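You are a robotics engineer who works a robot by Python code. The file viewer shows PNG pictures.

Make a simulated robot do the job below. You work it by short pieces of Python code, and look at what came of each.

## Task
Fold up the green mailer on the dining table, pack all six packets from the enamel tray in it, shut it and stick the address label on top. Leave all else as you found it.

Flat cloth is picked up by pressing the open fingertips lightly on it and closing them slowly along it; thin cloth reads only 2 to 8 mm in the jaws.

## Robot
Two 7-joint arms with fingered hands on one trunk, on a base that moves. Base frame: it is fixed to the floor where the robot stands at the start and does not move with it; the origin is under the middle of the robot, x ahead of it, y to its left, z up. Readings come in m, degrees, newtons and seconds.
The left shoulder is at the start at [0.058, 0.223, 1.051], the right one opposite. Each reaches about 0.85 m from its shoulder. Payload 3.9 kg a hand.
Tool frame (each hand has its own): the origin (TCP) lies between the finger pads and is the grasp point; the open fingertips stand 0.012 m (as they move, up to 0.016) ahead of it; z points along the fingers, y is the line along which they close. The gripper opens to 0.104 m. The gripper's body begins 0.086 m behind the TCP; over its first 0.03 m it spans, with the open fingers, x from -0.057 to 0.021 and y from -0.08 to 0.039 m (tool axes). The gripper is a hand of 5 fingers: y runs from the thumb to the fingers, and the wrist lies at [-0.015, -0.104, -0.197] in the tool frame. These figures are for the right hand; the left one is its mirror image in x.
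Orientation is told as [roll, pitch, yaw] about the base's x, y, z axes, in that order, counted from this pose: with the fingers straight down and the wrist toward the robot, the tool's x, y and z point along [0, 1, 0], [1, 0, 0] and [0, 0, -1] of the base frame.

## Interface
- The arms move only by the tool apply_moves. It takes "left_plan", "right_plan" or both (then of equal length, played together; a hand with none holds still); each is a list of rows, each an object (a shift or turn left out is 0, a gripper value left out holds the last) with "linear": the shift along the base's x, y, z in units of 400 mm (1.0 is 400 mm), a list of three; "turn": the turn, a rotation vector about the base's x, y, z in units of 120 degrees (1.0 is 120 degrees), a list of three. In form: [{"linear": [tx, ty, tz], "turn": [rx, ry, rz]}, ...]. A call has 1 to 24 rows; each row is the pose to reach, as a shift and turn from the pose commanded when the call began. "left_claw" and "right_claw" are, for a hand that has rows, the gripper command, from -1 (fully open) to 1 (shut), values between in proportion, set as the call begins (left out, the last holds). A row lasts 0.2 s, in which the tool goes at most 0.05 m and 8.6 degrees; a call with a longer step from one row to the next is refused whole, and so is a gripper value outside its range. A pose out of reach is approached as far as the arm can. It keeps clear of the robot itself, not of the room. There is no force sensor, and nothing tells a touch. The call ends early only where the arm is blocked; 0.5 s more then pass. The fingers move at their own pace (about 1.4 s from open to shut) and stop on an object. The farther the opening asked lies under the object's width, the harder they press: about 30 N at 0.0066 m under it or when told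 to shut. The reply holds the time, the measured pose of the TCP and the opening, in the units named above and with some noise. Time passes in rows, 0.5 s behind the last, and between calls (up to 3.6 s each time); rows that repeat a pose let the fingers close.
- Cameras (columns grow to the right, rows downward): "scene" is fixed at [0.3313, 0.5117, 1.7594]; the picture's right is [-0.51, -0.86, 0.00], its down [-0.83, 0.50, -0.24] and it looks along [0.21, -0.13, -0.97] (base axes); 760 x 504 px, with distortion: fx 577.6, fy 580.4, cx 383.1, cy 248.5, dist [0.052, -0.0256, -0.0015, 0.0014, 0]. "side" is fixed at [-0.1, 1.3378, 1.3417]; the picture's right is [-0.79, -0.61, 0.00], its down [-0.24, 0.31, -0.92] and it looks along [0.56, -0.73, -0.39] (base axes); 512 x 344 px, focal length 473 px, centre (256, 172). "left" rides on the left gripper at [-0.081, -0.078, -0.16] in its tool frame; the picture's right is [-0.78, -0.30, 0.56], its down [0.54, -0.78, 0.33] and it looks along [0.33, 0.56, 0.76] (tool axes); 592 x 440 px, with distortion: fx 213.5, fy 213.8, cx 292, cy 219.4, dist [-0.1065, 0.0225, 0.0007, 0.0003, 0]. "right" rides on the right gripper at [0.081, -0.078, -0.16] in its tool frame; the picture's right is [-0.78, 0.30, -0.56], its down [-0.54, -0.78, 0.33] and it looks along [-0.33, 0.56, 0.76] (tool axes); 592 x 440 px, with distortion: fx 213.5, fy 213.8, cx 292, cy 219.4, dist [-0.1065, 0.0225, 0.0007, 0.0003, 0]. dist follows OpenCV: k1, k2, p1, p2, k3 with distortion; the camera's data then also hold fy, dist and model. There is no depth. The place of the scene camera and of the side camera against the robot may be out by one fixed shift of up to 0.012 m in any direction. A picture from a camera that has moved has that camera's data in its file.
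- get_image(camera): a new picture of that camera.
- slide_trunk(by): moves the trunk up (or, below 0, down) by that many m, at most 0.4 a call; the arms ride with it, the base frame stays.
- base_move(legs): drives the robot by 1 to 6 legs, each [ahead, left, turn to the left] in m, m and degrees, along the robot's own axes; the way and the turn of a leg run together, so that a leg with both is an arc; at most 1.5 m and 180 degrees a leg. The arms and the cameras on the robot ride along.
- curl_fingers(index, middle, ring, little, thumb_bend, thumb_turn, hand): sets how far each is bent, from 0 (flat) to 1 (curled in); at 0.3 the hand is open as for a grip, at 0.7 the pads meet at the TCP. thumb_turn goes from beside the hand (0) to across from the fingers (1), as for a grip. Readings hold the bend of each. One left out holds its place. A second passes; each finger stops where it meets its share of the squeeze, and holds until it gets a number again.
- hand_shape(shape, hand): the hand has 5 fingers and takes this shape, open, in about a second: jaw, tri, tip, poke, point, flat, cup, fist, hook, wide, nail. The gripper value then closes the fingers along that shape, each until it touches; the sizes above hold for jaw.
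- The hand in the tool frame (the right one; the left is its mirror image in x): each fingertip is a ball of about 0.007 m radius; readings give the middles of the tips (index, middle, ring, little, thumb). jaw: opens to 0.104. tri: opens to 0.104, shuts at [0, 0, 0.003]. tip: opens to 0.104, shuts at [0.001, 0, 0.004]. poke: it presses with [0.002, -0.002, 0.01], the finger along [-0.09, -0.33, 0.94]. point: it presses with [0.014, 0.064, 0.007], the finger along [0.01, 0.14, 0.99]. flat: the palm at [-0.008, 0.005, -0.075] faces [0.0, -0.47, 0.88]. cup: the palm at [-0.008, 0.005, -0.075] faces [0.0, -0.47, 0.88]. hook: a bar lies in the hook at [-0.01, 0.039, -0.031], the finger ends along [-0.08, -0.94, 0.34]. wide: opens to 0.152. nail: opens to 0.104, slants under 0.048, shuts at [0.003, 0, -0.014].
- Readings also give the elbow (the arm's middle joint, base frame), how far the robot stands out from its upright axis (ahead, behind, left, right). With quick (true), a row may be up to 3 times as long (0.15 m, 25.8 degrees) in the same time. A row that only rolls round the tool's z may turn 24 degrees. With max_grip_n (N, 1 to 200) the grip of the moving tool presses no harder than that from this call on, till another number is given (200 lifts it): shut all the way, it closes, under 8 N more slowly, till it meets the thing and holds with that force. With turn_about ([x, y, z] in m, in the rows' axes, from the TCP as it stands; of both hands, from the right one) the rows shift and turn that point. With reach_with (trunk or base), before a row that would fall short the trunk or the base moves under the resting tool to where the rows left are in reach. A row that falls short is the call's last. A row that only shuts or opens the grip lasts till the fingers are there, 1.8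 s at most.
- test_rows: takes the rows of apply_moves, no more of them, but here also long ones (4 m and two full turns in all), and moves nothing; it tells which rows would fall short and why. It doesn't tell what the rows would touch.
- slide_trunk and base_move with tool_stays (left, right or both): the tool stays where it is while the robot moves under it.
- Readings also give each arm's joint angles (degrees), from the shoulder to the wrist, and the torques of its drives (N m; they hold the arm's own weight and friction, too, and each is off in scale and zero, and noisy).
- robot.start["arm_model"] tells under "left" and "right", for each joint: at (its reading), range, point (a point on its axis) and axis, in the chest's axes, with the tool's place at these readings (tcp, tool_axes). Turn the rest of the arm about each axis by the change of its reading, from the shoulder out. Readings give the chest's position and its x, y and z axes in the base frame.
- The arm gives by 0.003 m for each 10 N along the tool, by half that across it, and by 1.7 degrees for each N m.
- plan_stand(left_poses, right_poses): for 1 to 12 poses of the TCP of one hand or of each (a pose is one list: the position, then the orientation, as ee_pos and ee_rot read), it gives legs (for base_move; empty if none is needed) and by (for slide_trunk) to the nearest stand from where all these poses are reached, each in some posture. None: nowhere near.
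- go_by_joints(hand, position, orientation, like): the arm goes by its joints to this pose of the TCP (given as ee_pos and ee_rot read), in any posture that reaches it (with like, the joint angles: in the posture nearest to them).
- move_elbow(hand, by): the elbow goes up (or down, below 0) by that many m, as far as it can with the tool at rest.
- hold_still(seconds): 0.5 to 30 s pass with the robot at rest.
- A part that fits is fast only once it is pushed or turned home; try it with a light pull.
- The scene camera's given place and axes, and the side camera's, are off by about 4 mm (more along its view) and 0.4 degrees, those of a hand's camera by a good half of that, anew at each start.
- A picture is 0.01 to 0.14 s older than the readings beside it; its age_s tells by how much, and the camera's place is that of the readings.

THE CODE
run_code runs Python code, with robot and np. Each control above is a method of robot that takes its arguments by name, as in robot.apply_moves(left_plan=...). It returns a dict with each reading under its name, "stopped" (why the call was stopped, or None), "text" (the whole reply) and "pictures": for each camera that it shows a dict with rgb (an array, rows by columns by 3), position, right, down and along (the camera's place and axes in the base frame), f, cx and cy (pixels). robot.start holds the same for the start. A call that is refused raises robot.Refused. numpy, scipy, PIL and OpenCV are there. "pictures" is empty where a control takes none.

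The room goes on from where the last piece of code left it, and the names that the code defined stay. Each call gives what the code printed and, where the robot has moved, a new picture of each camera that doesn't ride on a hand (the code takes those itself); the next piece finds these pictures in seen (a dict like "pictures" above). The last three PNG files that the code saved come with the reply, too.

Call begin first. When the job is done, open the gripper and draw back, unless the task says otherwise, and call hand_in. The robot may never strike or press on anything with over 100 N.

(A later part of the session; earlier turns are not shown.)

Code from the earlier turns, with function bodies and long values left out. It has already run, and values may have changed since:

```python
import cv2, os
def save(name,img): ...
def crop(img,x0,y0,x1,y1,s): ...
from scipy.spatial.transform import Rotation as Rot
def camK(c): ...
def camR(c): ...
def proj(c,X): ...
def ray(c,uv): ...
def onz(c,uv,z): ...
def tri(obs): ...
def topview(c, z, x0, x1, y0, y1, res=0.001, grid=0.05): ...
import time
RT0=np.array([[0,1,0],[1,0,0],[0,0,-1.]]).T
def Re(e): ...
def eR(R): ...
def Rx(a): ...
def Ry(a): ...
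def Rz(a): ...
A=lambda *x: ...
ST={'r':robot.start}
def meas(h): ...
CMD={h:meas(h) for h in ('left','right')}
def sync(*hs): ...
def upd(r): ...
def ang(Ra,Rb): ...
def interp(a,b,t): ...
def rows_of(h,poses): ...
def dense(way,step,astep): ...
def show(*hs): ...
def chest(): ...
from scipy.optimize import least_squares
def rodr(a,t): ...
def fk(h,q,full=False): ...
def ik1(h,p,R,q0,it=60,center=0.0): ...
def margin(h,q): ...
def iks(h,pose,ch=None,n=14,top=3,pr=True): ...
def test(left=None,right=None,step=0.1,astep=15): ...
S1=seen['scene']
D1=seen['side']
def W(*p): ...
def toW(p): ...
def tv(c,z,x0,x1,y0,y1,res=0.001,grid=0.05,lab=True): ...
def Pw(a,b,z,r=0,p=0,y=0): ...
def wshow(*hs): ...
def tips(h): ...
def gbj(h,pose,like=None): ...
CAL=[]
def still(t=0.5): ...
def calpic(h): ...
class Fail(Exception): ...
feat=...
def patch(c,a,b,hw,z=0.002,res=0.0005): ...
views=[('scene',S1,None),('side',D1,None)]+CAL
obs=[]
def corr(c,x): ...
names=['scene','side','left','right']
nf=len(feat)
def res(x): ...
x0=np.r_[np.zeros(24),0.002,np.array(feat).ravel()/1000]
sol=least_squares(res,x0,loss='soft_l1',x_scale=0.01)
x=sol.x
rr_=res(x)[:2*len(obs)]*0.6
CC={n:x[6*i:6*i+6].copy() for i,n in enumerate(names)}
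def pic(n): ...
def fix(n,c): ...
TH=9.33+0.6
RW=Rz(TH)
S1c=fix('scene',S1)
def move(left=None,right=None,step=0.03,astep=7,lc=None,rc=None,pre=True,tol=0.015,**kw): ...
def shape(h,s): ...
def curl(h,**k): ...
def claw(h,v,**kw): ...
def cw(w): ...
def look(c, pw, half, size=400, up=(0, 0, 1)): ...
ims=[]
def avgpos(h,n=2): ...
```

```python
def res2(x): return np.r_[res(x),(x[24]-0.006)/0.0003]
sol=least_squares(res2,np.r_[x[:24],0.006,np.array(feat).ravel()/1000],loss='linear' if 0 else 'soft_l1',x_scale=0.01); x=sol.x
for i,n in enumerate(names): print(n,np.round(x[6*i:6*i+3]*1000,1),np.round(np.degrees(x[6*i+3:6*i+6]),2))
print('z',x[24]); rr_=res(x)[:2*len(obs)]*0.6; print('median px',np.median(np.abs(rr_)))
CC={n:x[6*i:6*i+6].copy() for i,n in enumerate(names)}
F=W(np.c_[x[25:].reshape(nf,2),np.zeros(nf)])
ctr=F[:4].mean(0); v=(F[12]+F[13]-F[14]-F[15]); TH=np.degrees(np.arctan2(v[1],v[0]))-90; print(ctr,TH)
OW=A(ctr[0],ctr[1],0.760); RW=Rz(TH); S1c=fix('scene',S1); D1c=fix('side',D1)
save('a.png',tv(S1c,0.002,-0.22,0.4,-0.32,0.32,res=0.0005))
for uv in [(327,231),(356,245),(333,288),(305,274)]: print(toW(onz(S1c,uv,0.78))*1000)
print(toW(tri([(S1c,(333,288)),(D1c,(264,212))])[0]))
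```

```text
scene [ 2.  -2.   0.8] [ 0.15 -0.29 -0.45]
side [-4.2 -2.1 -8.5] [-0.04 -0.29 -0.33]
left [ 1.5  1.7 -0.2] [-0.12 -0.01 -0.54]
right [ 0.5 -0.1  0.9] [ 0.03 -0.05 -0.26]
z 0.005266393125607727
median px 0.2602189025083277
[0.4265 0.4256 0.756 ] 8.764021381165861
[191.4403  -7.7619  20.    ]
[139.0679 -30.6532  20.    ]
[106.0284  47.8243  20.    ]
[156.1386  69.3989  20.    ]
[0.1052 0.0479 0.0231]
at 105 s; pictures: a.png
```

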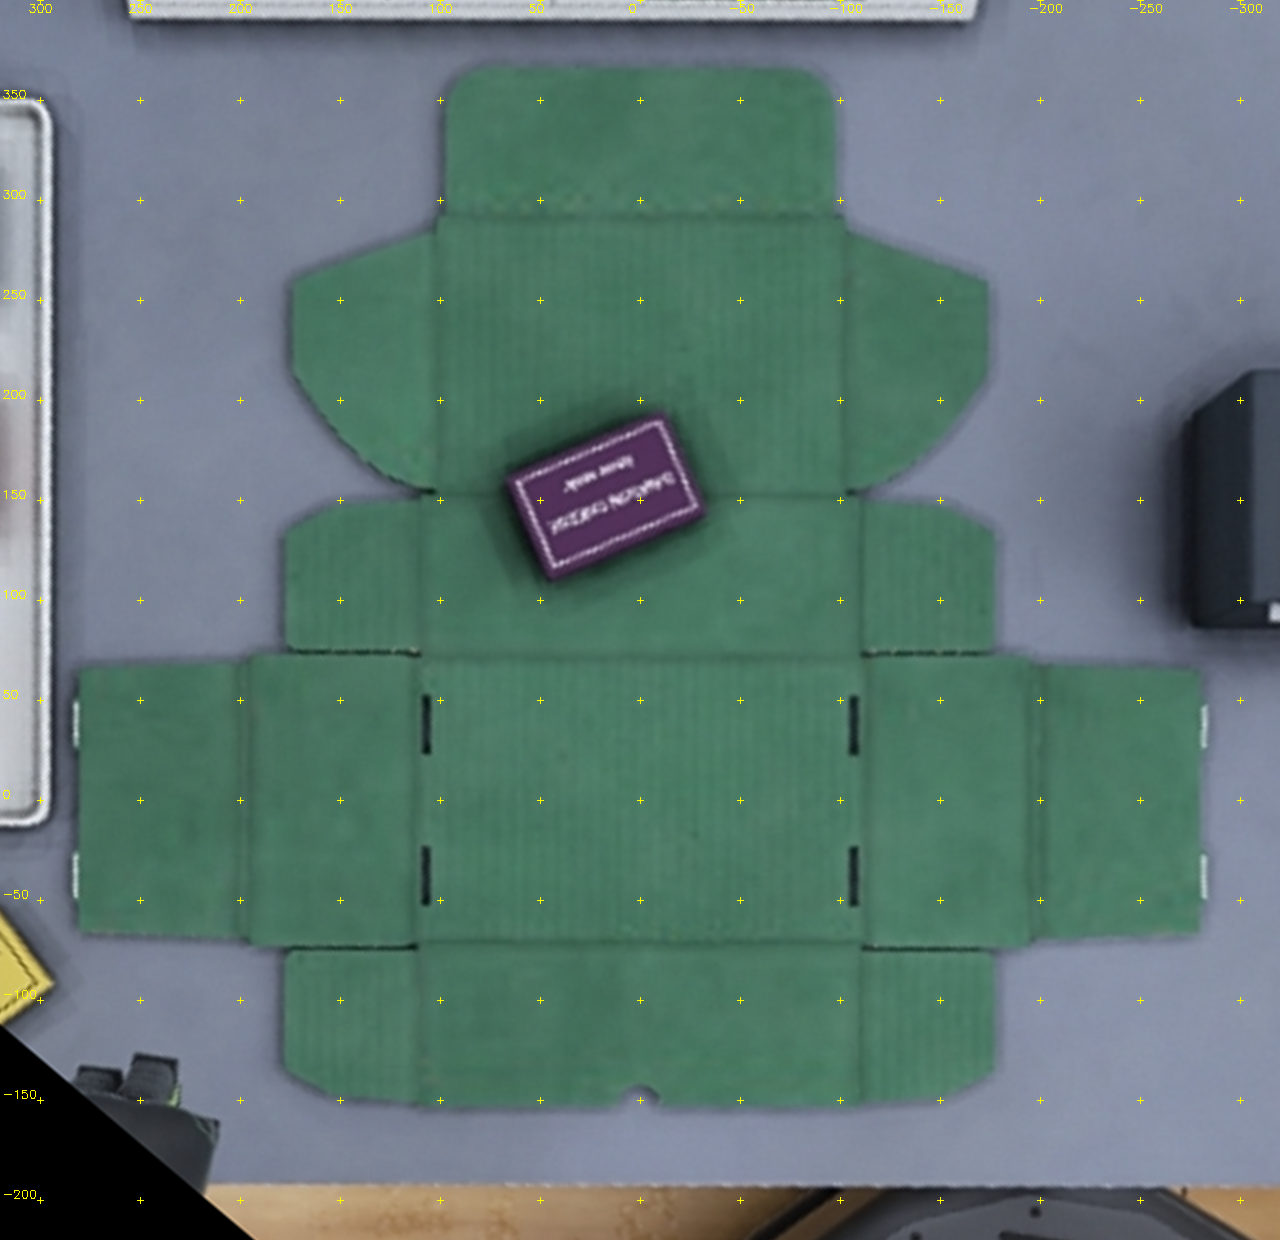

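```python
move(right=Pw(-120,-300,200,y=20))
shape('left','tri')
move(left=Pw(150,16,100,y=23.6),lc=cw(85)); still()
print(np.round(tips('left'))); wshow('left')
move(left=Pw(150,16,19.5,y=23.6),step=0.02); still()
c=pic('left'); save('a.png',look(c,(148,19,20),90,600))
print(np.round(tips('left'))); wshow('left')
```

```text
[[198.  26.  96.]
 [190.  43.  97.]
 [132.  34. 155.]
 [127.  43. 163.]
 [102.  -6.  97.]]
left [148.5  14.1 100.3] [ 0.1  0.  23.6] err [-1.5 -1.9  0.3] 0.1 w 0.0851 q [ 63   4 -63  69  17 -91  75] el [-140  226  260]
[[200.  27.  16.]
 [192.  44.  17.]
 [134.  35.  75.]
 [129.  44.  83.]
 [104.  -5.  17.]]
left [150.3  15.   20.4] [ 0.1  0.  23.6] err [ 0.3 -1.   0.9] 0.1 w 0.0851 q [ 58   2 -67  61  14 -81  78] el [-156  215  230]
at 113 s; pictures: scene, side, a.png
```

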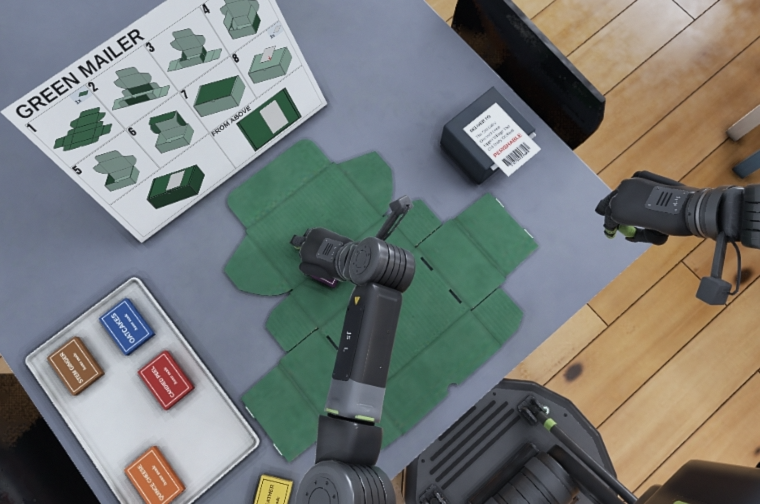

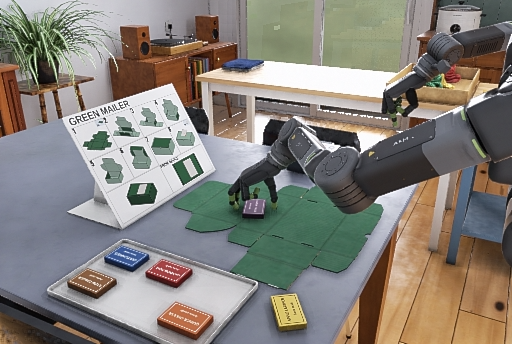

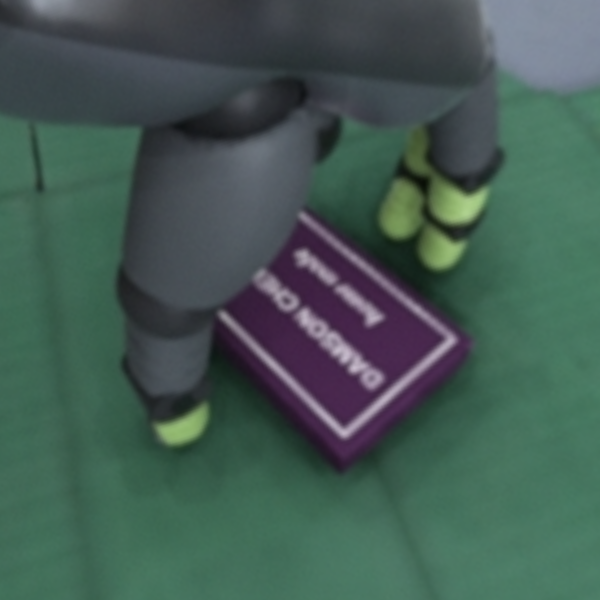

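```python
move(left=Pw(149,17,17,y=23.6),pre=False)
claw('left',1,max_grip_n=10); still(); print(np.round(tips('left'))); wshow('left')
move(left=Pw(149,17,80,y=23.6),step=0.015); still(); wshow('left')
save('a.png',look(pic('left'),(148,19,80),90,500))
```

```text
[[179.  21.  14.]
 [172.  37.  14.]
 [133.  39.  82.]
 [127.  49.  87.]
 [116.   4.  15.]]
left [148.   18.   17.7] [ 0.1  0.  23.6] err [-1.   1.   0.7] 0.1 w 0.0493 q [ 58   2 -67  61  14 -80  78] el [-153  214  230]
left [149.7  17.   79.6] [ 0.1  0.  23.6] err [ 0.7  0.  -0.4] 0.1 w 0.0492 q [ 61   4 -64  68  16 -89  75] el [-144  225  249]
at 118 s; pictures: scene, side, a.png
```

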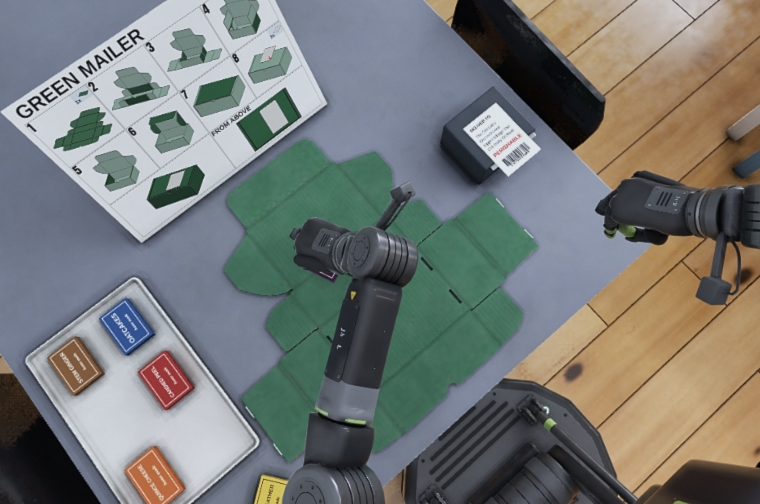

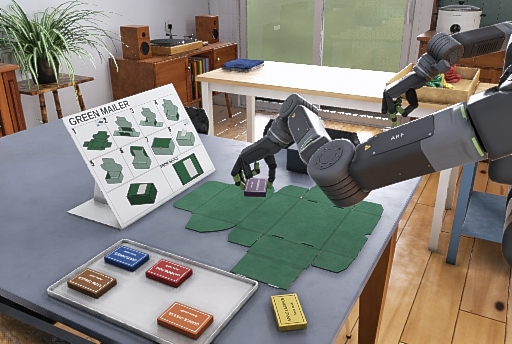

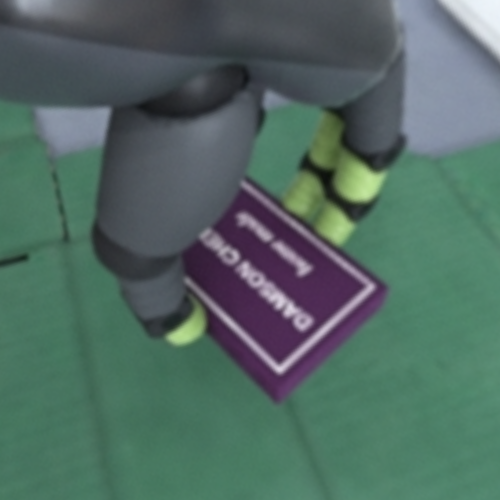

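```python
move(left=[Pw(66,352,80,y=0)]); move(left=Pw(66,352,24,y=0),step=0.015)
for z in [21,19,17,15]:
    move(left=Pw(66,352,z),pre=False); p,t=avgpos('left'); print(z,np.round(p,1),np.round(ST['r']['left_joint torques'],1))
    if p[2]-z>1.2: break
claw('left',cw(72)); still()
move(left=Pw(66,352,100),step=0.02); move(left=Pw(-60,330,200,y=-20))
```

```text
21 [ 66.6 351.4  21.3] [12.7  8.7  7.7  1.9 -0.4  0.6  0.1]
19 [ 66.2 351.6  19.3] [12.7  8.2  8.   2.1 -0.4  0.6  0. ]
17 [ 66.3 350.8  18.9] [10.8  7.5  6.2  1.8 -0.2  0.3  0. ]
at 133 s; pictures: scene, side
```

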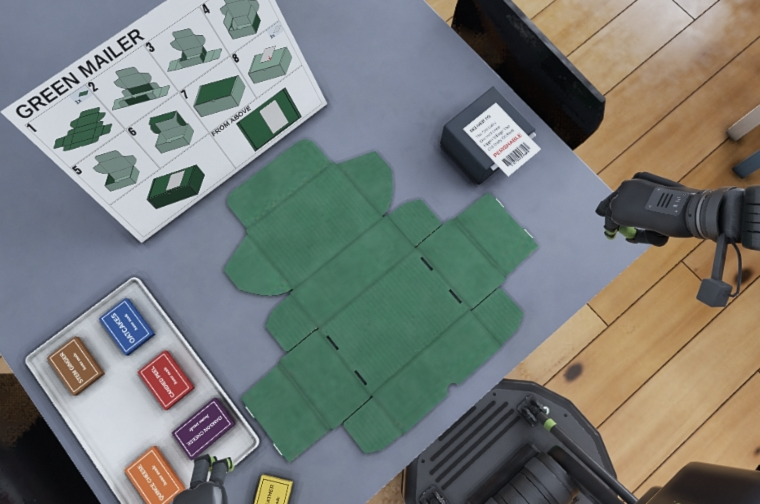

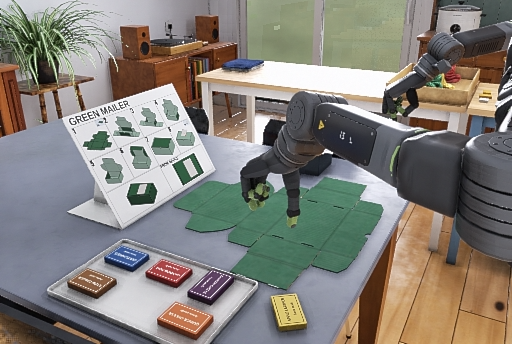

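```python
def tt(h): return np.array(ST['r'][h+'_fingertips'])*1000
def avgtt(h,n=3):
    o=[]
    for i in range(n): still(0.5); o.append(tt(h))
    return np.mean(o,0)
def Pt(off,a,b,z,r=0,p=0,y=0):
    # pose that puts the tool-frame point off (mm) at a,b,z
    R=RW@Re([r,p,y]); return (W(a/1000,b/1000,z/1000)-R@np.array(off)/1000,R)
def touch(h,posef,z0,z1,dz=1.5,th=1.0,pr=False):
    z=z0
    while z>=z1:
        move(**{h:posef(z)},pre=False); still(0.5); e1=(meas(h)[0]-CMD[h][0])[2]*1000; still(0.5); e=(e1+(meas(h)[0]-CMD[h][0])[2]*1000)/2
        if pr: print(z,round(e,1),np.round(ST['r'][h+'_joint torques'],1))
        if e>th: print(h,'touch at',round(z+e,1),'cmd',z); return z+e
        z-=dz
    print('no touch'); return None
shape('left','jaw'); claw('left',cw(40)); print(np.round(avgtt('left')))
shape('right','nail'); claw('right',cw(40)); print(np.round(avgtt('right')))
curl('right',index=1.0); TN=avgtt('right'); print(np.round(TN))
move(left=Pw(15,70,80,y=-90),right=Pt(TN[4],-172,-50,70)); wshow()
touch('left',lambda z:Pw(15,70,z,y=-90),21,10,th=1.5,pr=True)
move(right=Pt(TN[4],-172,-50,20),step=0.02)
touch('right',lambda z:Pt(TN[4],-172,-50,z),15,3,pr=True)
print(np.round(tips('left')),np.round(tips('right')))
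save('a.png',np.hstack([look(pic('right'),(-160,-50,5),50,500),look(pic('left'),(-160,-50,5),70,500)]))
```

```text
[[ -6.  27.   4.]
 [ 12.  27.   4.]
 [ 27.  28.   0.]
 [ 43.  30. -13.]
 [ -0. -28.   3.]]
[[  1.  27. -14.]
 [ -9.  -4. -47.]
 [-25.  -7. -55.]
 [-36.  -8. -63.]
 [  3. -28. -16.]]
[[  6.  -8. -55.]
 [ -9.  -4. -47.]
 [-25.  -7. -55.]
 [-36.  -8. -63.]
 [  3. -28. -16.]]
Traceback (most recent call last):
  File "code20", line 21, in <module>
    move(left=Pw(15,70,80,y=-90),right=Pt(TN[4],-172,-50,70)); wshow()
    ~~~~^^^^^^^^^^^^^^^^^^^^^^^^^^^^^^^^^^^^^^^^^^^^^^^^^^^^^
  File "code14", line 18, in move
    raise Fail('PRETEST n=%d: '%len(idx)+'\n'.join(l for l in t.split('\n') if 'fingertips at' not in l))
Fail: PRETEST n=10: right hand would fall short: row 1, 2, 3, 4, 5, 6, 7, 8, 9, 10 (row 1: joint 4 at its end (1 is at the shoulder); short by 0.004 m and 0.0 degrees; another posture of the arm reaches the last pose; with reach_with the robot looks for a place from which the rows are in reach)
at 144 s; pictures: scene, side
```

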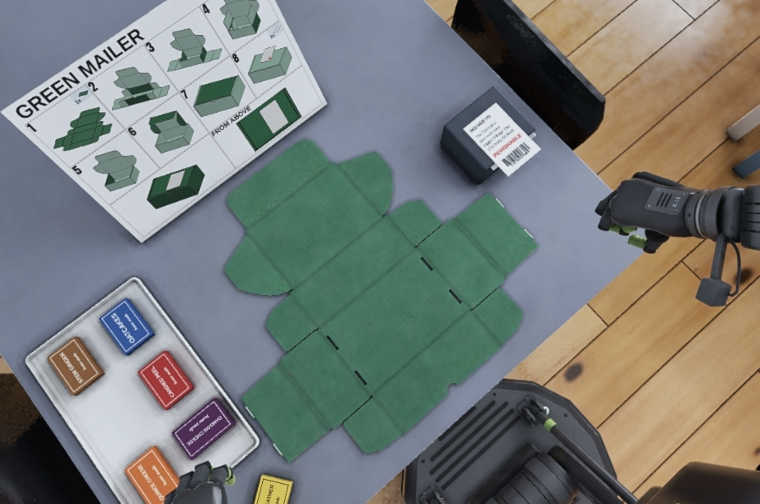

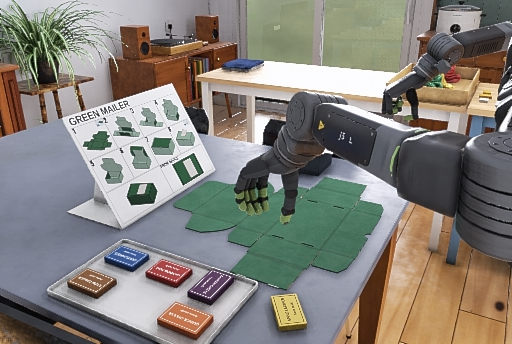

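```python
def base(a=0,b=0,t=0,**k):
    r=upd(robot.base_move(legs=[[a/1000,b/1000,t]],**k)); sync(); print('chest',np.round(toW(chest()[0])*1000),r['robot x, y, heading'])
def trunk(d,**k):
    r=upd(robot.slide_trunk(by=d/1000,**k)); sync(); print('chest',np.round(toW(chest()[0])*1000))
base(-70,0,-0.8); wshow()
move(left=Pw(15,70,80,y=-90),right=Pt(TN[4],-172,-50,70)); wshow()
touch('left',lambda z:Pw(15,70,z,y=-90),21,10,th=1.5,pr=True)
move(right=Pt(TN[4],-172,-50,20),step=0.02)
touch('right',lambda z:Pt(TN[4],-172,-50,z),15,3,pr=True)
print(np.round(tips('left')),np.round(tips('right')))
save('a.png',np.hstack([look(pic('right'),(-160,-50,5),50,500),look(pic('left'),(-160,-50,5),70,500)]))
```

```text
chest [-539.   -6.  412.] [-0.0833, 0.3394, 8.3]
left [-126.6  324.8  199.4] [  0.   -0.2 -21. ] err [0. 0. 0.] 0.0 w 0.0399 q [ 48  89 -48 126  76 -53  21] el [-467  543  407]
right [-194.3 -305.1  198. ] [-0.1 -0.1 19.1] err [0. 0. 0.] 0.0 w 0.0329 q [ 47  97 -52 142  67 -50  36] el [-507 -560  437]
left [18.3 71.  78.5] [ -0.1  -0.2 -89.9] err [ 3.3  1.  -1.5] 0.3 w 0.0399 q [ 63  25 -60  68  90 -72 -58] el [-222  337  272]
right [-143.2  -52.8   54.9] [-0.   0.2  0.1] err [ 1.1 -0.2  1. ] 0.2 w 0.0329 q [ 43  26 -72 123  11 -98  75] el [-299 -359  184]
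21 1.0 [17.8  1.2  6.2  2.9  0.6  0.3  0. ]
19.5 -1.4 [18.1  0.8  5.9  2.9  0.6  0.2  0. ]
18.0 0.0 [17.9  1.   6.2  3.   0.7  0.2  0. ]
16.5 0.5 [17.8  1.1  6.2  2.9  0.6  0.2  0. ]
15.0 -0.1 [17.8  0.1  5.6  3.   0.5  0.2 -0. ]
13.5 2.6 [15.5  0.9  4.9  2.4  0.1  0.2 -0.1]
left touch at 16.1 cmd 13.5
15 0.1 [ 9.2  0.4  3.8  5.  -0.7  0.1 -0. ]
13.5 0.2 [ 9.8  0.7  4.4  4.5 -0.7  0.   0. ]
12.0 0.8 [ 9.4  1.   4.2  4.4 -0.5  0.1  0. ]
10.5 -0.4 [ 9.4  1.1  4.2  5.1 -0.6  0.   0. ]
9.0 -0.2 [ 9.5  0.5  4.1  4.5 -0.6  0.  -0. ]
7.5 1.5 [ 8.9  0.3  4.1  4.5 -0.6  0.1 -0. ]
right touch at 9.0 cmd 7.5
[[11. 46. 11.]
 [27. 44. 11.]
 [44. 41. 14.]
 [59. 39. 27.]
 [16. 88. 13.]] [[-149.  -47.   50.]
 [-147.  -62.   40.]
 [-150.  -78.   47.]
 [-151.  -89.   56.]
 [-171.  -50.    9.]]
at 171 s; pictures: scene, side, a.png
```

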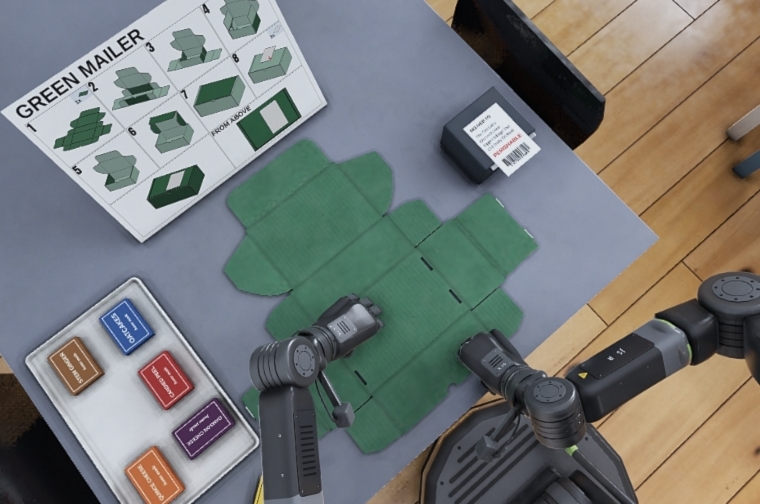

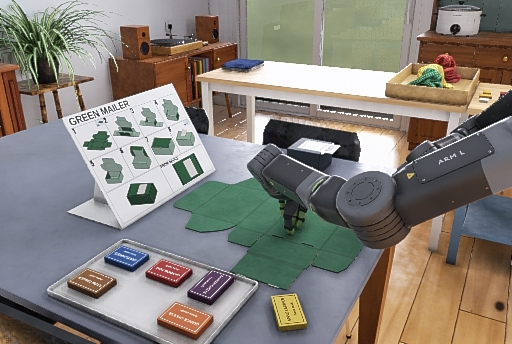

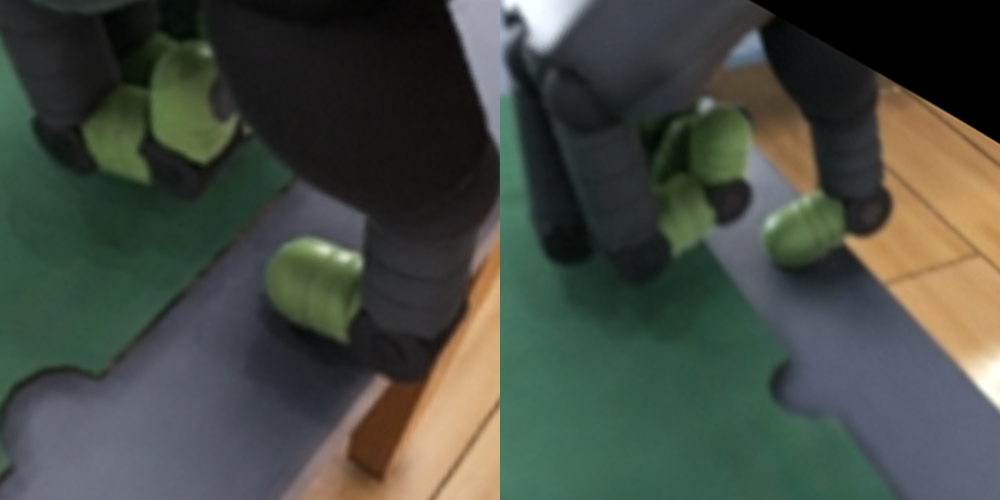

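```python
ims=[]
for a in [-163,-157,-151,-143]:
    move(right=Pt(TN[4],a,-50,7.5),step=0.003,pre=False); still()
    print(a,np.round(tips('right')[4],1),np.round(tt('right')[4]),np.round(ST['r']['right_joint torques'],1))
    ims.append(look(pic('left'),(-150,-50,5),50,400))
save('a.png',np.hstack(ims))
```

```text
-163 [-163.1  -50.5    7.6] [  2. -28. -15.] [ 9.3  1.2  3.8  4.1 -0.6  0.2  0.1]
-157 [-158.   -49.8    8.7] [  2. -28. -15.] [ 9.5  1.6  4.2  3.9 -0.6  0.2  0. ]
-151 [-153.3  -50.7    8. ] [  2. -29. -15.] [11.   0.9  4.5  3.3 -1.1  0.3  0.1]
-143 [-144.2  -50.2    8.4] [  1. -28. -15.] [10.6  0.6  4.6  3.9 -0.9  0.2  0. ]
at 177 s; pictures: scene, side, a.png
```

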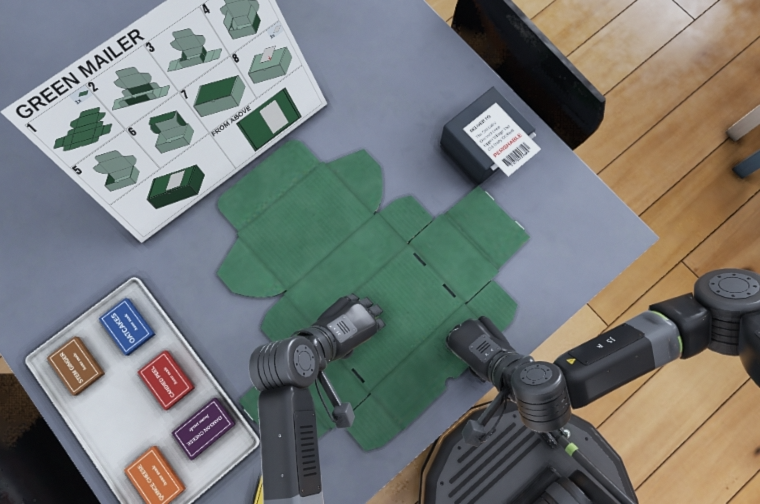

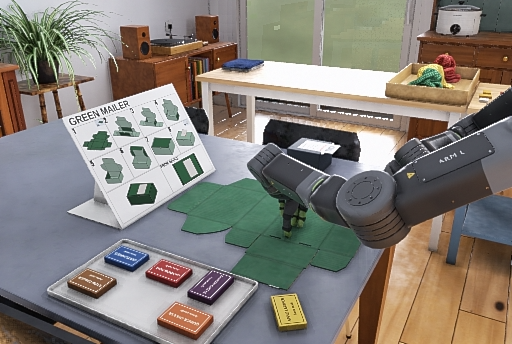

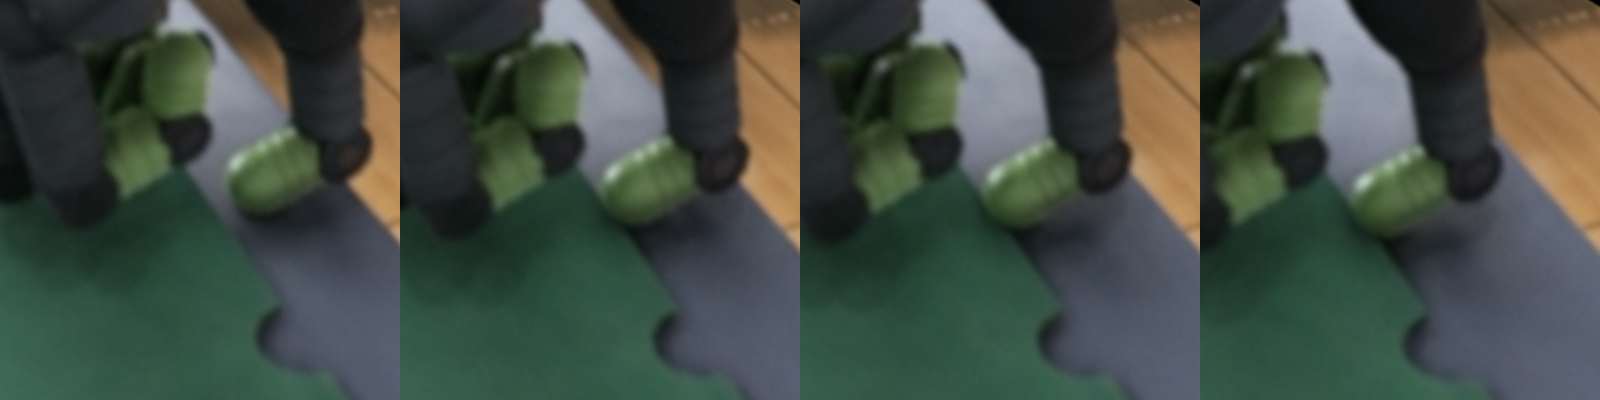

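```python
move(right=Pt(TN[4],-165,-50,60),step=0.02)
def mir(poly): return [(a,-b) for a,b in poly]
PAN={}
def addp(n,par,poly,pt,out):  # out: flat direction away from the hinge
    PAN[n]=(par,np.array(poly,float),np.array(pt,float),np.array(out,float))
addp('base',None,[(71,113),(71,-113),(-71,-113),(-71,113)],(0,0),(1,0))
addp('F','base',[(-71,110),(-71,-110),(-153,-110),(-153,-10),(-145,-6),(-143,0),(-145,6),(-153,10),(-153,110)],(-71,0),(-1,0))
addp('B','base',[(71,110),(71,-110),(152.5,-110),(152.5,110)],(71,0),(1,0))
addp('lid','B',[(152.5,102.5),(152.5,-102.5),(292,-102.5),(292,102.5)],(152.5,0),(1,0))
addp('T','lid',[(292,97.5),(292,-97.5),(346,-97.5),(360,-92),(366,-78),(366,78),(360,92),(346,97.5)],(292,0),(1,0))
for s,n in ((1,'L'),(-1,'R')):
    m=(lambda p:p) if s==1 else mir
    addp('eF'+n,'F',m([(-75,110),(-151,110),(-148.5,156),(-136,177),(-78,177),(-75,174)]),(0,110*s),(0,s))
    addp('eB'+n,'B',m([(75,110),(151,110),(148.5,156),(136,177),(78,177),(75,174)]),(0,110*s),(0,s))
    addp('o'+n,'base',m([(72,113),(-72,113),(-72,195),(72,195)]),(0,113*s),(0,s))
    addp('s'+n,'o'+n,m([(69,195),(-69,195),(-69,202),(69,202)]),(0,195*s),(0,s))
    addp('i'+n,'s'+n,m([(68,202),(-68,202),(-66,280.5),(66,280.5)]),(0,202*s),(0,s))
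    addp('d'+n,'lid',m([(154,102.5),(284,102.5),(259,174),(213,174),(185,153),(165,128)]),(0,102.5*s),(0,s))
BX=dict(a=0,b=0,yaw=0,z=2.0,pitch=0,roll=0,**{n:0. for n in PAN if n!='base'})
def frames(bx):
    T={}
    for n,(par,poly,pt,out) in PAN.items():
        if par is None: T[n]=(Re([bx['roll'],bx['pitch'],bx['yaw']])@RT0.T,A(bx['a'],bx['b'],bx['z'])); continue
        R,t=T[par]; ax=np.cross([out[0],out[1],0],[0,0,1.]); Ri=rodr(ax,np.radians(bx[n])); p=A(pt[0],pt[1],0)
        T[n]=(R@Ri,t+R@(p-Ri@p))
    return T
def bp(n,a,b,h=0,bx=None,**over):
    R,t=frames({**(bx or BX),**over})[n]; return R@A(a,b,h)+t
def polys(bx,k=1):
    T=frames(bx); o={}
    for n,(par,poly,pt,out) in PAN.items():
        p=np.c_[poly,np.zeros(len(poly))]
        if k>1: p=np.concatenate([np.linspace(p[i],p[(i+1)%len(p)],k,endpoint=False) for i in range(len(p))])
        o[n]=p@T[n][0].T+T[n][1]
    return o
def vcam(c,pw,half,size,up=None):
    X=W(np.array(pw,float)/1000); d=X-c['position']; D=np.linalg.norm(d); d/=D
    if up is None: up=(0,0,1) if d[2]>-0.85 else (1,0,0)
    r_=np.cross(d,np.array(up,float)@RW.T); r_/=np.linalg.norm(r_); dn=np.cross(d,r_)
    f=D/(half/1000)*(size-1)/2; v=dict(position=c['position'],right=r_,down=dn,along=d,f=f,cx=(size-1)/2,cy=(size-1)/2)
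    v['rgb']=np.ascontiguousarray(look(c,pw,half,size,up)); return v
def ov(v,bx=None,col=(255,255,0),only=None):
    im=v['rgb'].copy()
    for n,p in polys(bx or BX,4).items():
        if only and n not in only: continue
        uv=proj(v,W(p/1000))
        if uv.min()>-3000 and uv.max()<5000: cv2.polylines(im,[(uv*16).astype(np.int32)],True,col,1,cv2.LINE_AA,4)
    return im
def masks(c):
    im=cv2.GaussianBlur(c['rgb'],(0,0),0.6).astype(float); r,g,b=im[...,0],im[...,1],im[...,2]
    ch=(g-(r+b)/2)/(g+10); G=np.clip((ch-0.02)/0.16,0,1)*(b>r*0.85)
    known=((G>0.5)&(g>25))|((r+g+b)/3>105)
    return G,cv2.dilate(known.astype(np.uint8),np.ones((3,3),np.uint8))>0
def render(c,bx,ss=3):
    H,Wd=c['rgb'].shape[:2]; m=np.zeros((H*ss,Wd*ss),np.uint8)
    for n,p in polys(bx,4).items():
        uv=proj(c,W(p/1000))
        if uv.min()>-3000 and uv.max()<5000: cv2.fillPoly(m,[(((uv+0.5)*ss-0.5)*16).astype(np.int32)],255,cv2.LINE_8,4)
    return cv2.resize(m,(Wd,H),interpolation=cv2.INTER_AREA)/255.
def fitbox(cs,keys,steps=(8,4,2,1,0.5,0.25),pr=True):
    ms=[masks(c) for c in cs]
    def cost(bx): return sum((np.abs(render(c,bx)-G)*K).sum() for c,(G,K) in zip(cs,ms))
    best=cost(BX)
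    for st in steps:
        for it in range(12):
            imp=False
            for k in keys:
                for sg in (1,-1):
                    b2=dict(BX); b2[k]+=sg*st*(0.3 if k in('yaw','pitch','roll') else 1); cc=cost(b2)
                    if cc<best-0.05: best=cc; BX[k]=b2[k]; imp=True; break
            if not imp: break
    if pr: print({k:round(BX[k],1) for k in keys},round(best))
c=pic('scene'); t0=time.time(); fitbox([c],['a','b','yaw']); print(time.time()-t0)
save('a.png',ov(vcam(c,(80,0,0),320,700)))
```

```text
{'a': 10, 'b': 3.2, 'yaw': 2.3} 12410
0.9873929023742676
at 178 s; pictures: scene, side, a.png
```

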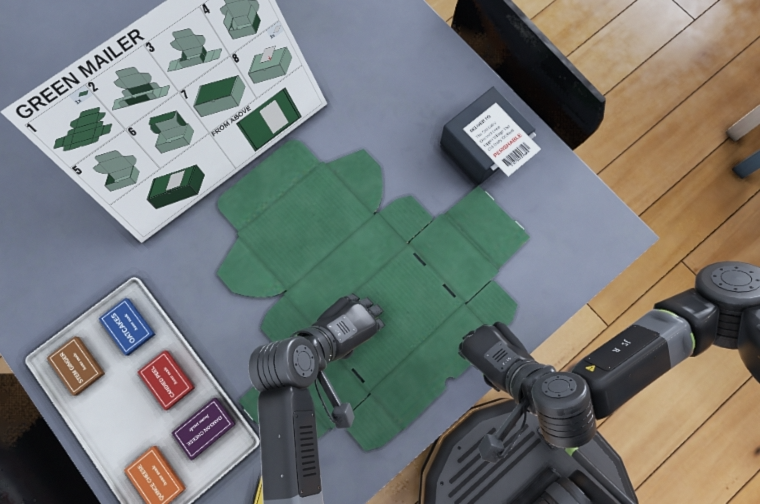

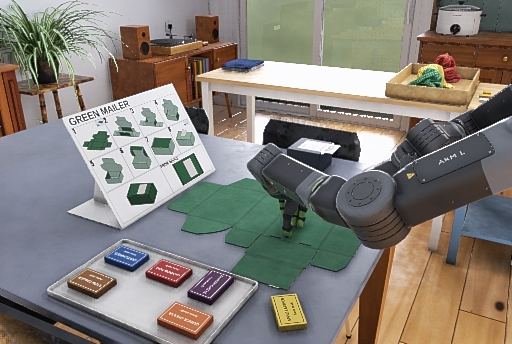

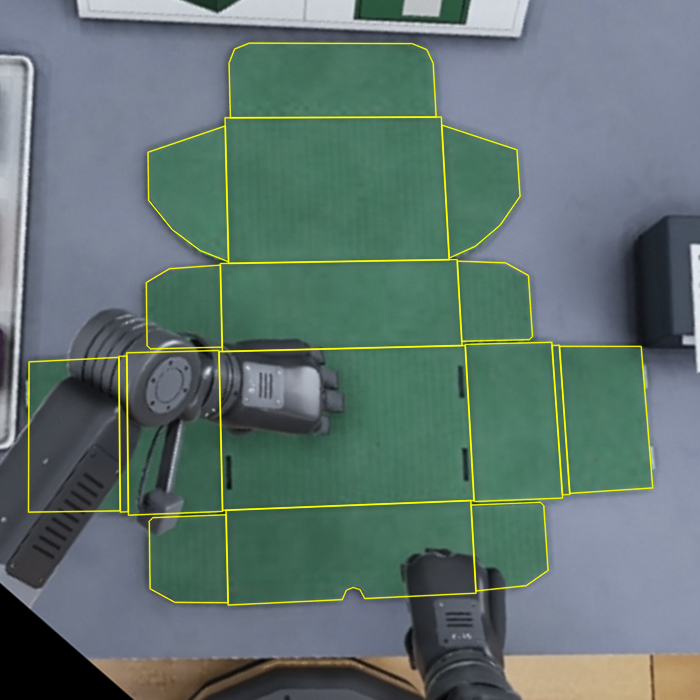

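```python
shape('right','jaw'); claw('right',cw(40))
move(right=[Pw(-100,-90,90,y=40),Pw(15,-70,60,y=90)]); move(right=Pw(15,-70,24,y=90),step=0.015)
touch('right',lambda z:Pw(15,-70,z,y=90),18,10,th=1.5)
move(left=Pw(15,70,12.5,y=-90),right=Pw(15,-70,12.5,y=90),pre=False); still(); wshow()
move(left=Pw(-20,68,12.5,y=-92),right=Pw(-25,-72,12.5,y=88),step=0.008); still(); wshow()
BX['a']-=37; c=pic('scene'); fitbox([c],['a','b','yaw'])
```

```text
right touch at 14.4 cmd 12.0
left [16.6 68.3 14.5] [  0.   -0.2 -89.8] err [ 1.6 -1.7  2. ] 0.3 w 0.04 q [ 58  22 -61  62  88 -68 -65] el [-236  321  245]
right [ 16.6 -69.2  14.3] [ 0.1 -0.1 89.9] err [1.6 0.8 1.8] 0.2 w 0.0405 q [ 62  21 -70  60  95 -64 -65] el [-224 -334  262]
left [-18.5  67.1  14.4] [ -0.1   0.3 -91.7] err [ 1.5 -0.9  1.9] 0.5 w 0.0398 q [ 55  26 -61  72  87 -68 -60] el [-247  341  233]
right [-21.9 -72.7  15.2] [-0.1 -0.1 88. ] err [ 3.1 -0.7  2.7] 0.1 w 0.0391 q [ 60  28 -72  75  92 -59 -55] el [-244 -371  256]
{'a': 10, 'b': 3.2, 'yaw': 2.3} 12694
at 196 s; pictures: scene, side
```

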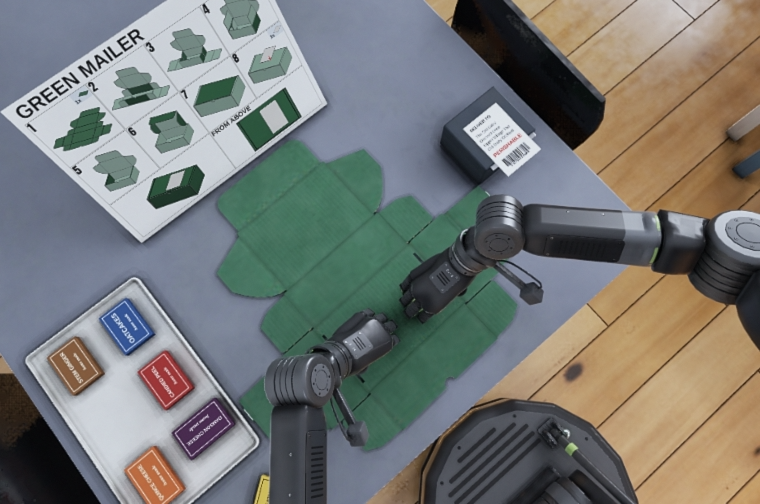

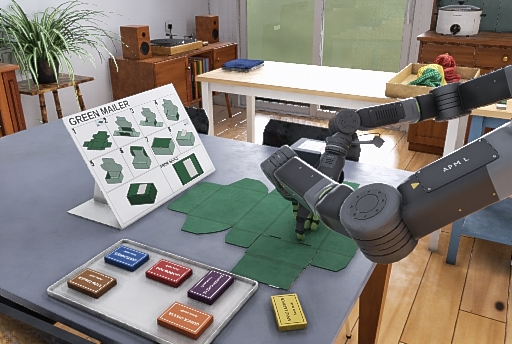

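```python
t0_=np.array(ST['r']['left_joint torques']),np.array(ST['r']['right_joint torques'])
move(left=Pw(-20,68,8,y=-92),right=Pw(-25,-72,8,y=88),pre=False); still(); wshow()
print(np.array(ST['r']['left_joint torques'])-t0_[0],np.array(ST['r']['right_joint torques'])-t0_[1]); print(np.round(tips('left')),np.round(tips('right')))
move(left=Pw(-42,66,8,y=-92),right=Pw(-48,-74,8,y=88),step=0.004); still(); wshow()
c=pic('scene'); fitbox([c],['a','b','yaw'])
```

```text
left [-17.3  64.9  15.2] [  0.   -0.3 -91.9] err [ 2.7 -3.1  7.2] 0.3 w 0.0399 q [ 55  26 -61  71  87 -68 -61] el [-248  341  233]
right [-23.4 -70.4  13.2] [-0.2 -0.6 88.1] err [1.6 1.6 5.2] 0.6 w 0.0415 q [ 60  28 -72  74  92 -59 -56] el [-247 -369  253]
[-3.05  1.61 -1.44 -1.88 -1.01  0.11 -0.22] [-2.72  0.52 -2.08 -0.86 -0.54 -0.23 -0.16]
[[-24.  39.  12.]
 [ -8.  38.  11.]
 [  9.  36.  15.]
 [ 25.  34.  28.]
 [-18.  93.  12.]] [[ -29.  -44.   10.]
 [ -12.  -43.   10.]
 [   4.  -44.   14.]
 [  19.  -41.   26.]
 [ -24. -100.   11.]]
left [-37.7  64.   14.8] [  0.3   0.1 -91.7] err [ 4.3 -2.   6.8] 0.5 w 0.041 q [ 54  29 -63  78  86 -66 -57] el [-259  358  234]
right [-44.4 -72.7  13.3] [-0.3 -0.6 88. ] err [3.6 1.3 5.3] 0.7 w 0.039 q [ 58  31 -72  81  90 -58 -52] el [-255 -385  250]
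{'a': -1.8, 'b': 3.8, 'yaw': 1.1} 12501
at 199 s; pictures: scene, side
```

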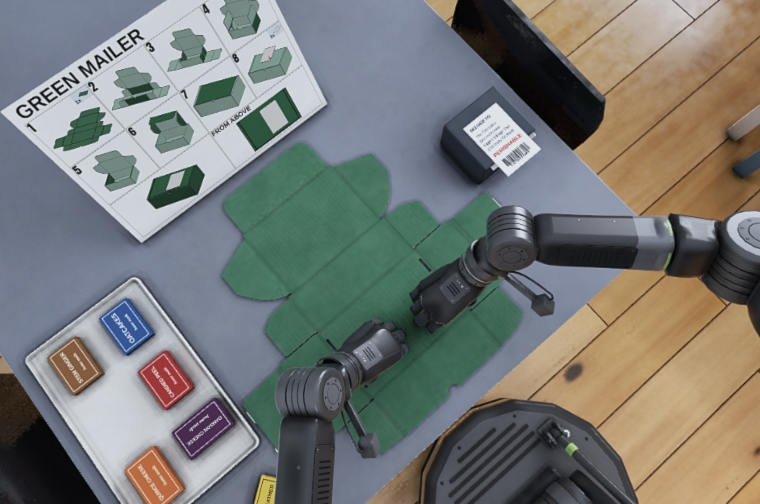

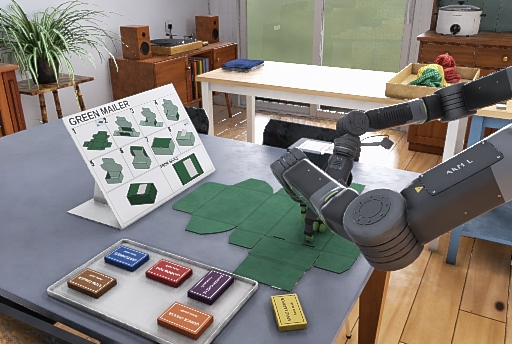

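```python
move(left=Pw(-42,66,4,y=-92),right=Pw(-48,-74,4,y=88),pre=False)
move(left=Pw(-72,44,4,y=-93),right=Pw(-80,-96,4,y=87),step=0.004); still(); wshow()
BX['a']-=25;BX['b']-=20; c=pic('scene'); fitbox([c],['a','b','yaw'])
```

```text
left [-68.   42.5  15.7] [  0.3  -0.4 -92.8] err [ 4.  -1.5 11.7] 0.6 w 0.0411 q [ 52  29 -64  84  83 -64 -52] el [-265  359  223]
right [-77.3 -92.5  12.9] [-0.3 -0.9 86.9] err [2.7 3.5 8.9] 1.0 w 0.0396 q [ 56  38 -74  90  89 -54 -48] el [-277 -414  253]
{'a': -25.0, 'b': -15.0, 'yaw': -3.8} 11921
at 203 s; pictures: scene, side
```

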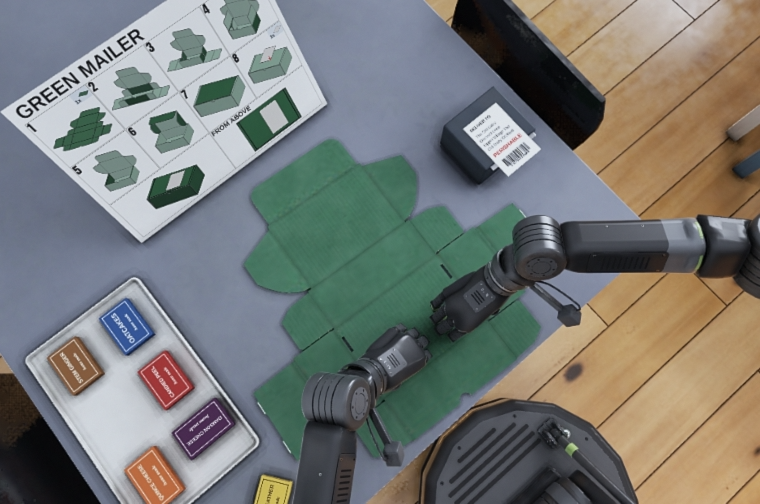

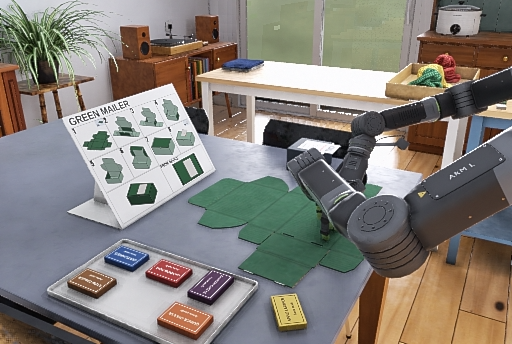

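```python
move(left=Pw(-70,44,35,y=-90),right=Pw(-78,-96,35,y=90),tol=0.03)
move(left=Pw(25,70,35,y=-90),right=Pw(15,-100,35,y=90))
move(left=Pw(25,70,5,y=-90),right=Pw(15,-100,4,y=90),step=0.008)
move(left=Pw(-25,70,5,y=-87),right=Pw(-27,-100,4,y=93),step=0.004); still()
BX['a']-=35; c=pic('scene'); fitbox([c],['a','b','yaw'])
```

```text
{'a': -43.0, 'b': -18.8, 'yaw': -3.5} 12382
at 212 s; pictures: scene, side
```

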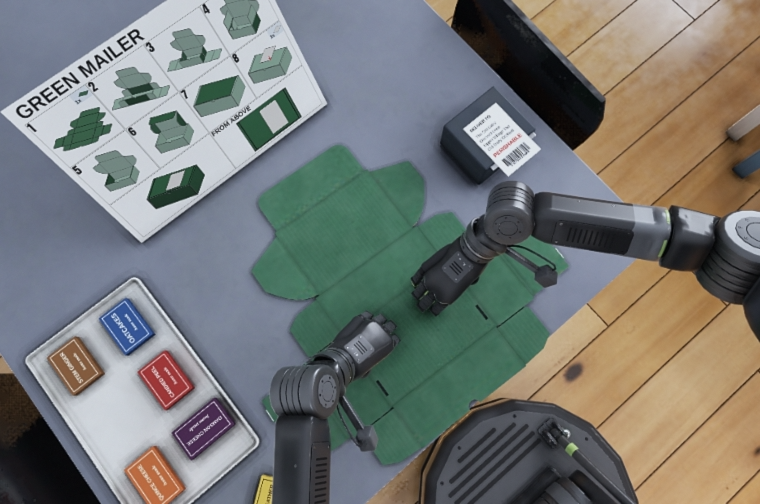

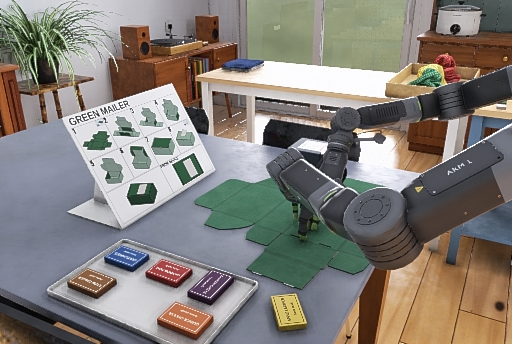

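```python
move(left=Pw(-25,70,70,y=-87),right=Pw(-27,-100,70,y=93),tol=0.03)
shape('left','poke'); shape('right','poke')
PK={h:avgtt(h,2)[0] for h in ('left','right')}; print(PK)
pl=bp('base',84,225); pr_=bp('base',84,-225); print(pl,pr_)
move(left=Pt(PK['left'],pl[0],pl[1],50,y=-20),right=Pt(PK['right'],pr_[0],pr_[1],50,y=20))
move(left=Pt(PK['left'],pl[0],pl[1],16,y=-20),right=Pt(PK['right'],pr_[0],pr_[1],16,y=20),step=0.015)
zl=touch('left',lambda z:Pt(PK['left'],pl[0],pl[1],z,y=-20),11,3)
zr=touch('right',lambda z:Pt(PK['right'],pr_[0],pr_[1],z,y=20),11,3)
move(left=Pt(PK['left'],-10,pl[1]-5,zl-0.7,y=-20),right=Pt(PK['right'],-10,pr_[1],zr-0.7,y=20),step=0.005); still(); wshow()
BX['a']-=40;BX['yaw']=0; c=pic('scene'); fitbox([c],['a','b','yaw'])
```

```text
{'left': array([-3.3,  1.2,  3.2]), 'right': array([ 2.2, -0.6,  3.8])}
[ 54.675  200.6597   2.    ] [  27.0072 -248.489     2.    ]
left touch at 6.9 cmd 5.0
right touch at 10.6 cmd 9.5
left [ -9.6 198.4   9.2] [ -0.1   0.1 -20. ] err [ 0.4 -0.8 -0.2] 0.1 w 0.0 q [ 41  46 -56  98  40 -54  28] el [-336  438  232]
right [  -8.8 -250.7   13.9] [ 0.2 -0.2 19.8] err [-0.1 -0.3  0.2] 0.3 w 0.0 q [ 51  53 -70  97  47 -45  30] el [-335 -483  277]
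{'a': -76.8, 'b': -26.8, 'yaw': 2.5} 10433
at 239 s; pictures: scene, side
```

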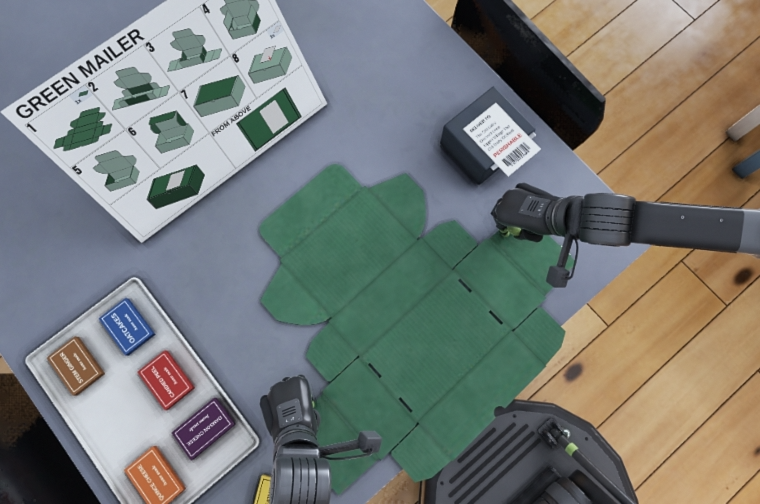

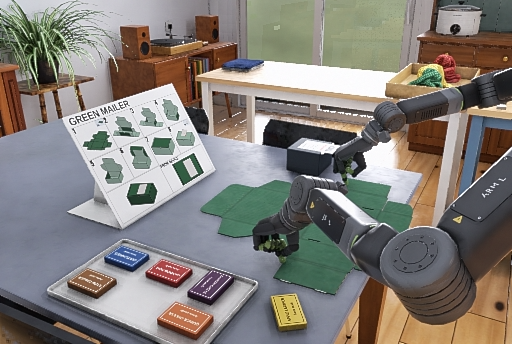

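```python
def Pb(off,a,b,z,r=0,p=0,y=0):
    # as Pt, but in the box frame (flat on the table)
    q=Rz(BX['yaw'])@A(a,b,0); return Pt(off,BX['a']+q[0],BX['b']+q[1],z,r,p,y+BX['yaw'])
O3=A(0,0,0)
def up(h,dz,**k): p,R=CMD[h]; return move(**{h:(p+A(0,0,dz/1000),R)},**k)
up('left',70); up('right',70)
shape('left','jaw'); claw('left',cw(40))
shape('right','nail'); claw('right',cw(40)); curl('right',index=1.0,middle=1.0,ring=1.0,little=1.0); TN=avgtt('right',2); print(np.round(TN))
move(left=Pb(O3,35,60,60,y=-90)); move(left=Pb(O3,35,60,9,y=-90),step=0.012)
move(right=[Pb(TN[4],-120,-150,80,p=-15),Pb(TN[4],-170,-45,40,p=-15)]); move(right=[Pb(TN[4],-170,-45,-13,p=-15),Pb(TN[4],-138,-45,-13,p=-15)],step=0.012)
def fw(th,rho=64,off=9.5):
    t=np.radians(th); return -71-rho*np.cos(t)-off*np.sin(t),1.5+rho*np.sin(t)-off*np.cos(t)
move(right=[Pb(TN[4],fw(t)[0],-45,fw(t)[1],p=-15) for t in (0,10,20,30,40,50,60)],step=0.008); still(); wshow()
BX['F']=60; cs=[pic('scene'),pic('side'),pic('left'),pic('right')]; fitbox(cs[:2],['a','b','yaw','F','eFL','eFR'])
save('a.png',np.hstack([ov(vcam(c,bp('base',-80,0),220,500)) for c in cs[1:]]))
```

```text
[[  5.  -8. -56.]
 [-10.  -7. -56.]
 [-25. -10. -62.]
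 [-36.  -9. -67.]
 [  2. -28. -16.]]
left [-42.4  33.8  16.4] [ -0.   -0.6 -87.4] err [ 2.  -1.   7.4] 0.6 w 0.0377 q [ 54  26 -64  80  83 -62 -49] el [-254  346  230]
right [-155.5  -79.5   42.6] [  0.1 -15.1   2.5] err [-0.5 -1.9 -1.8] 0.1 w 0.0345 q [ 31  34 -75 129 -14 -89  75] el [-357 -396  166]
{'a': -75.5, 'b': -27.8, 'yaw': 3.5, 'F': 50.5, 'eFL': 1.8, 'eFR': 2.0} 20526
at 261 s; pictures: scene, side, a.png
```

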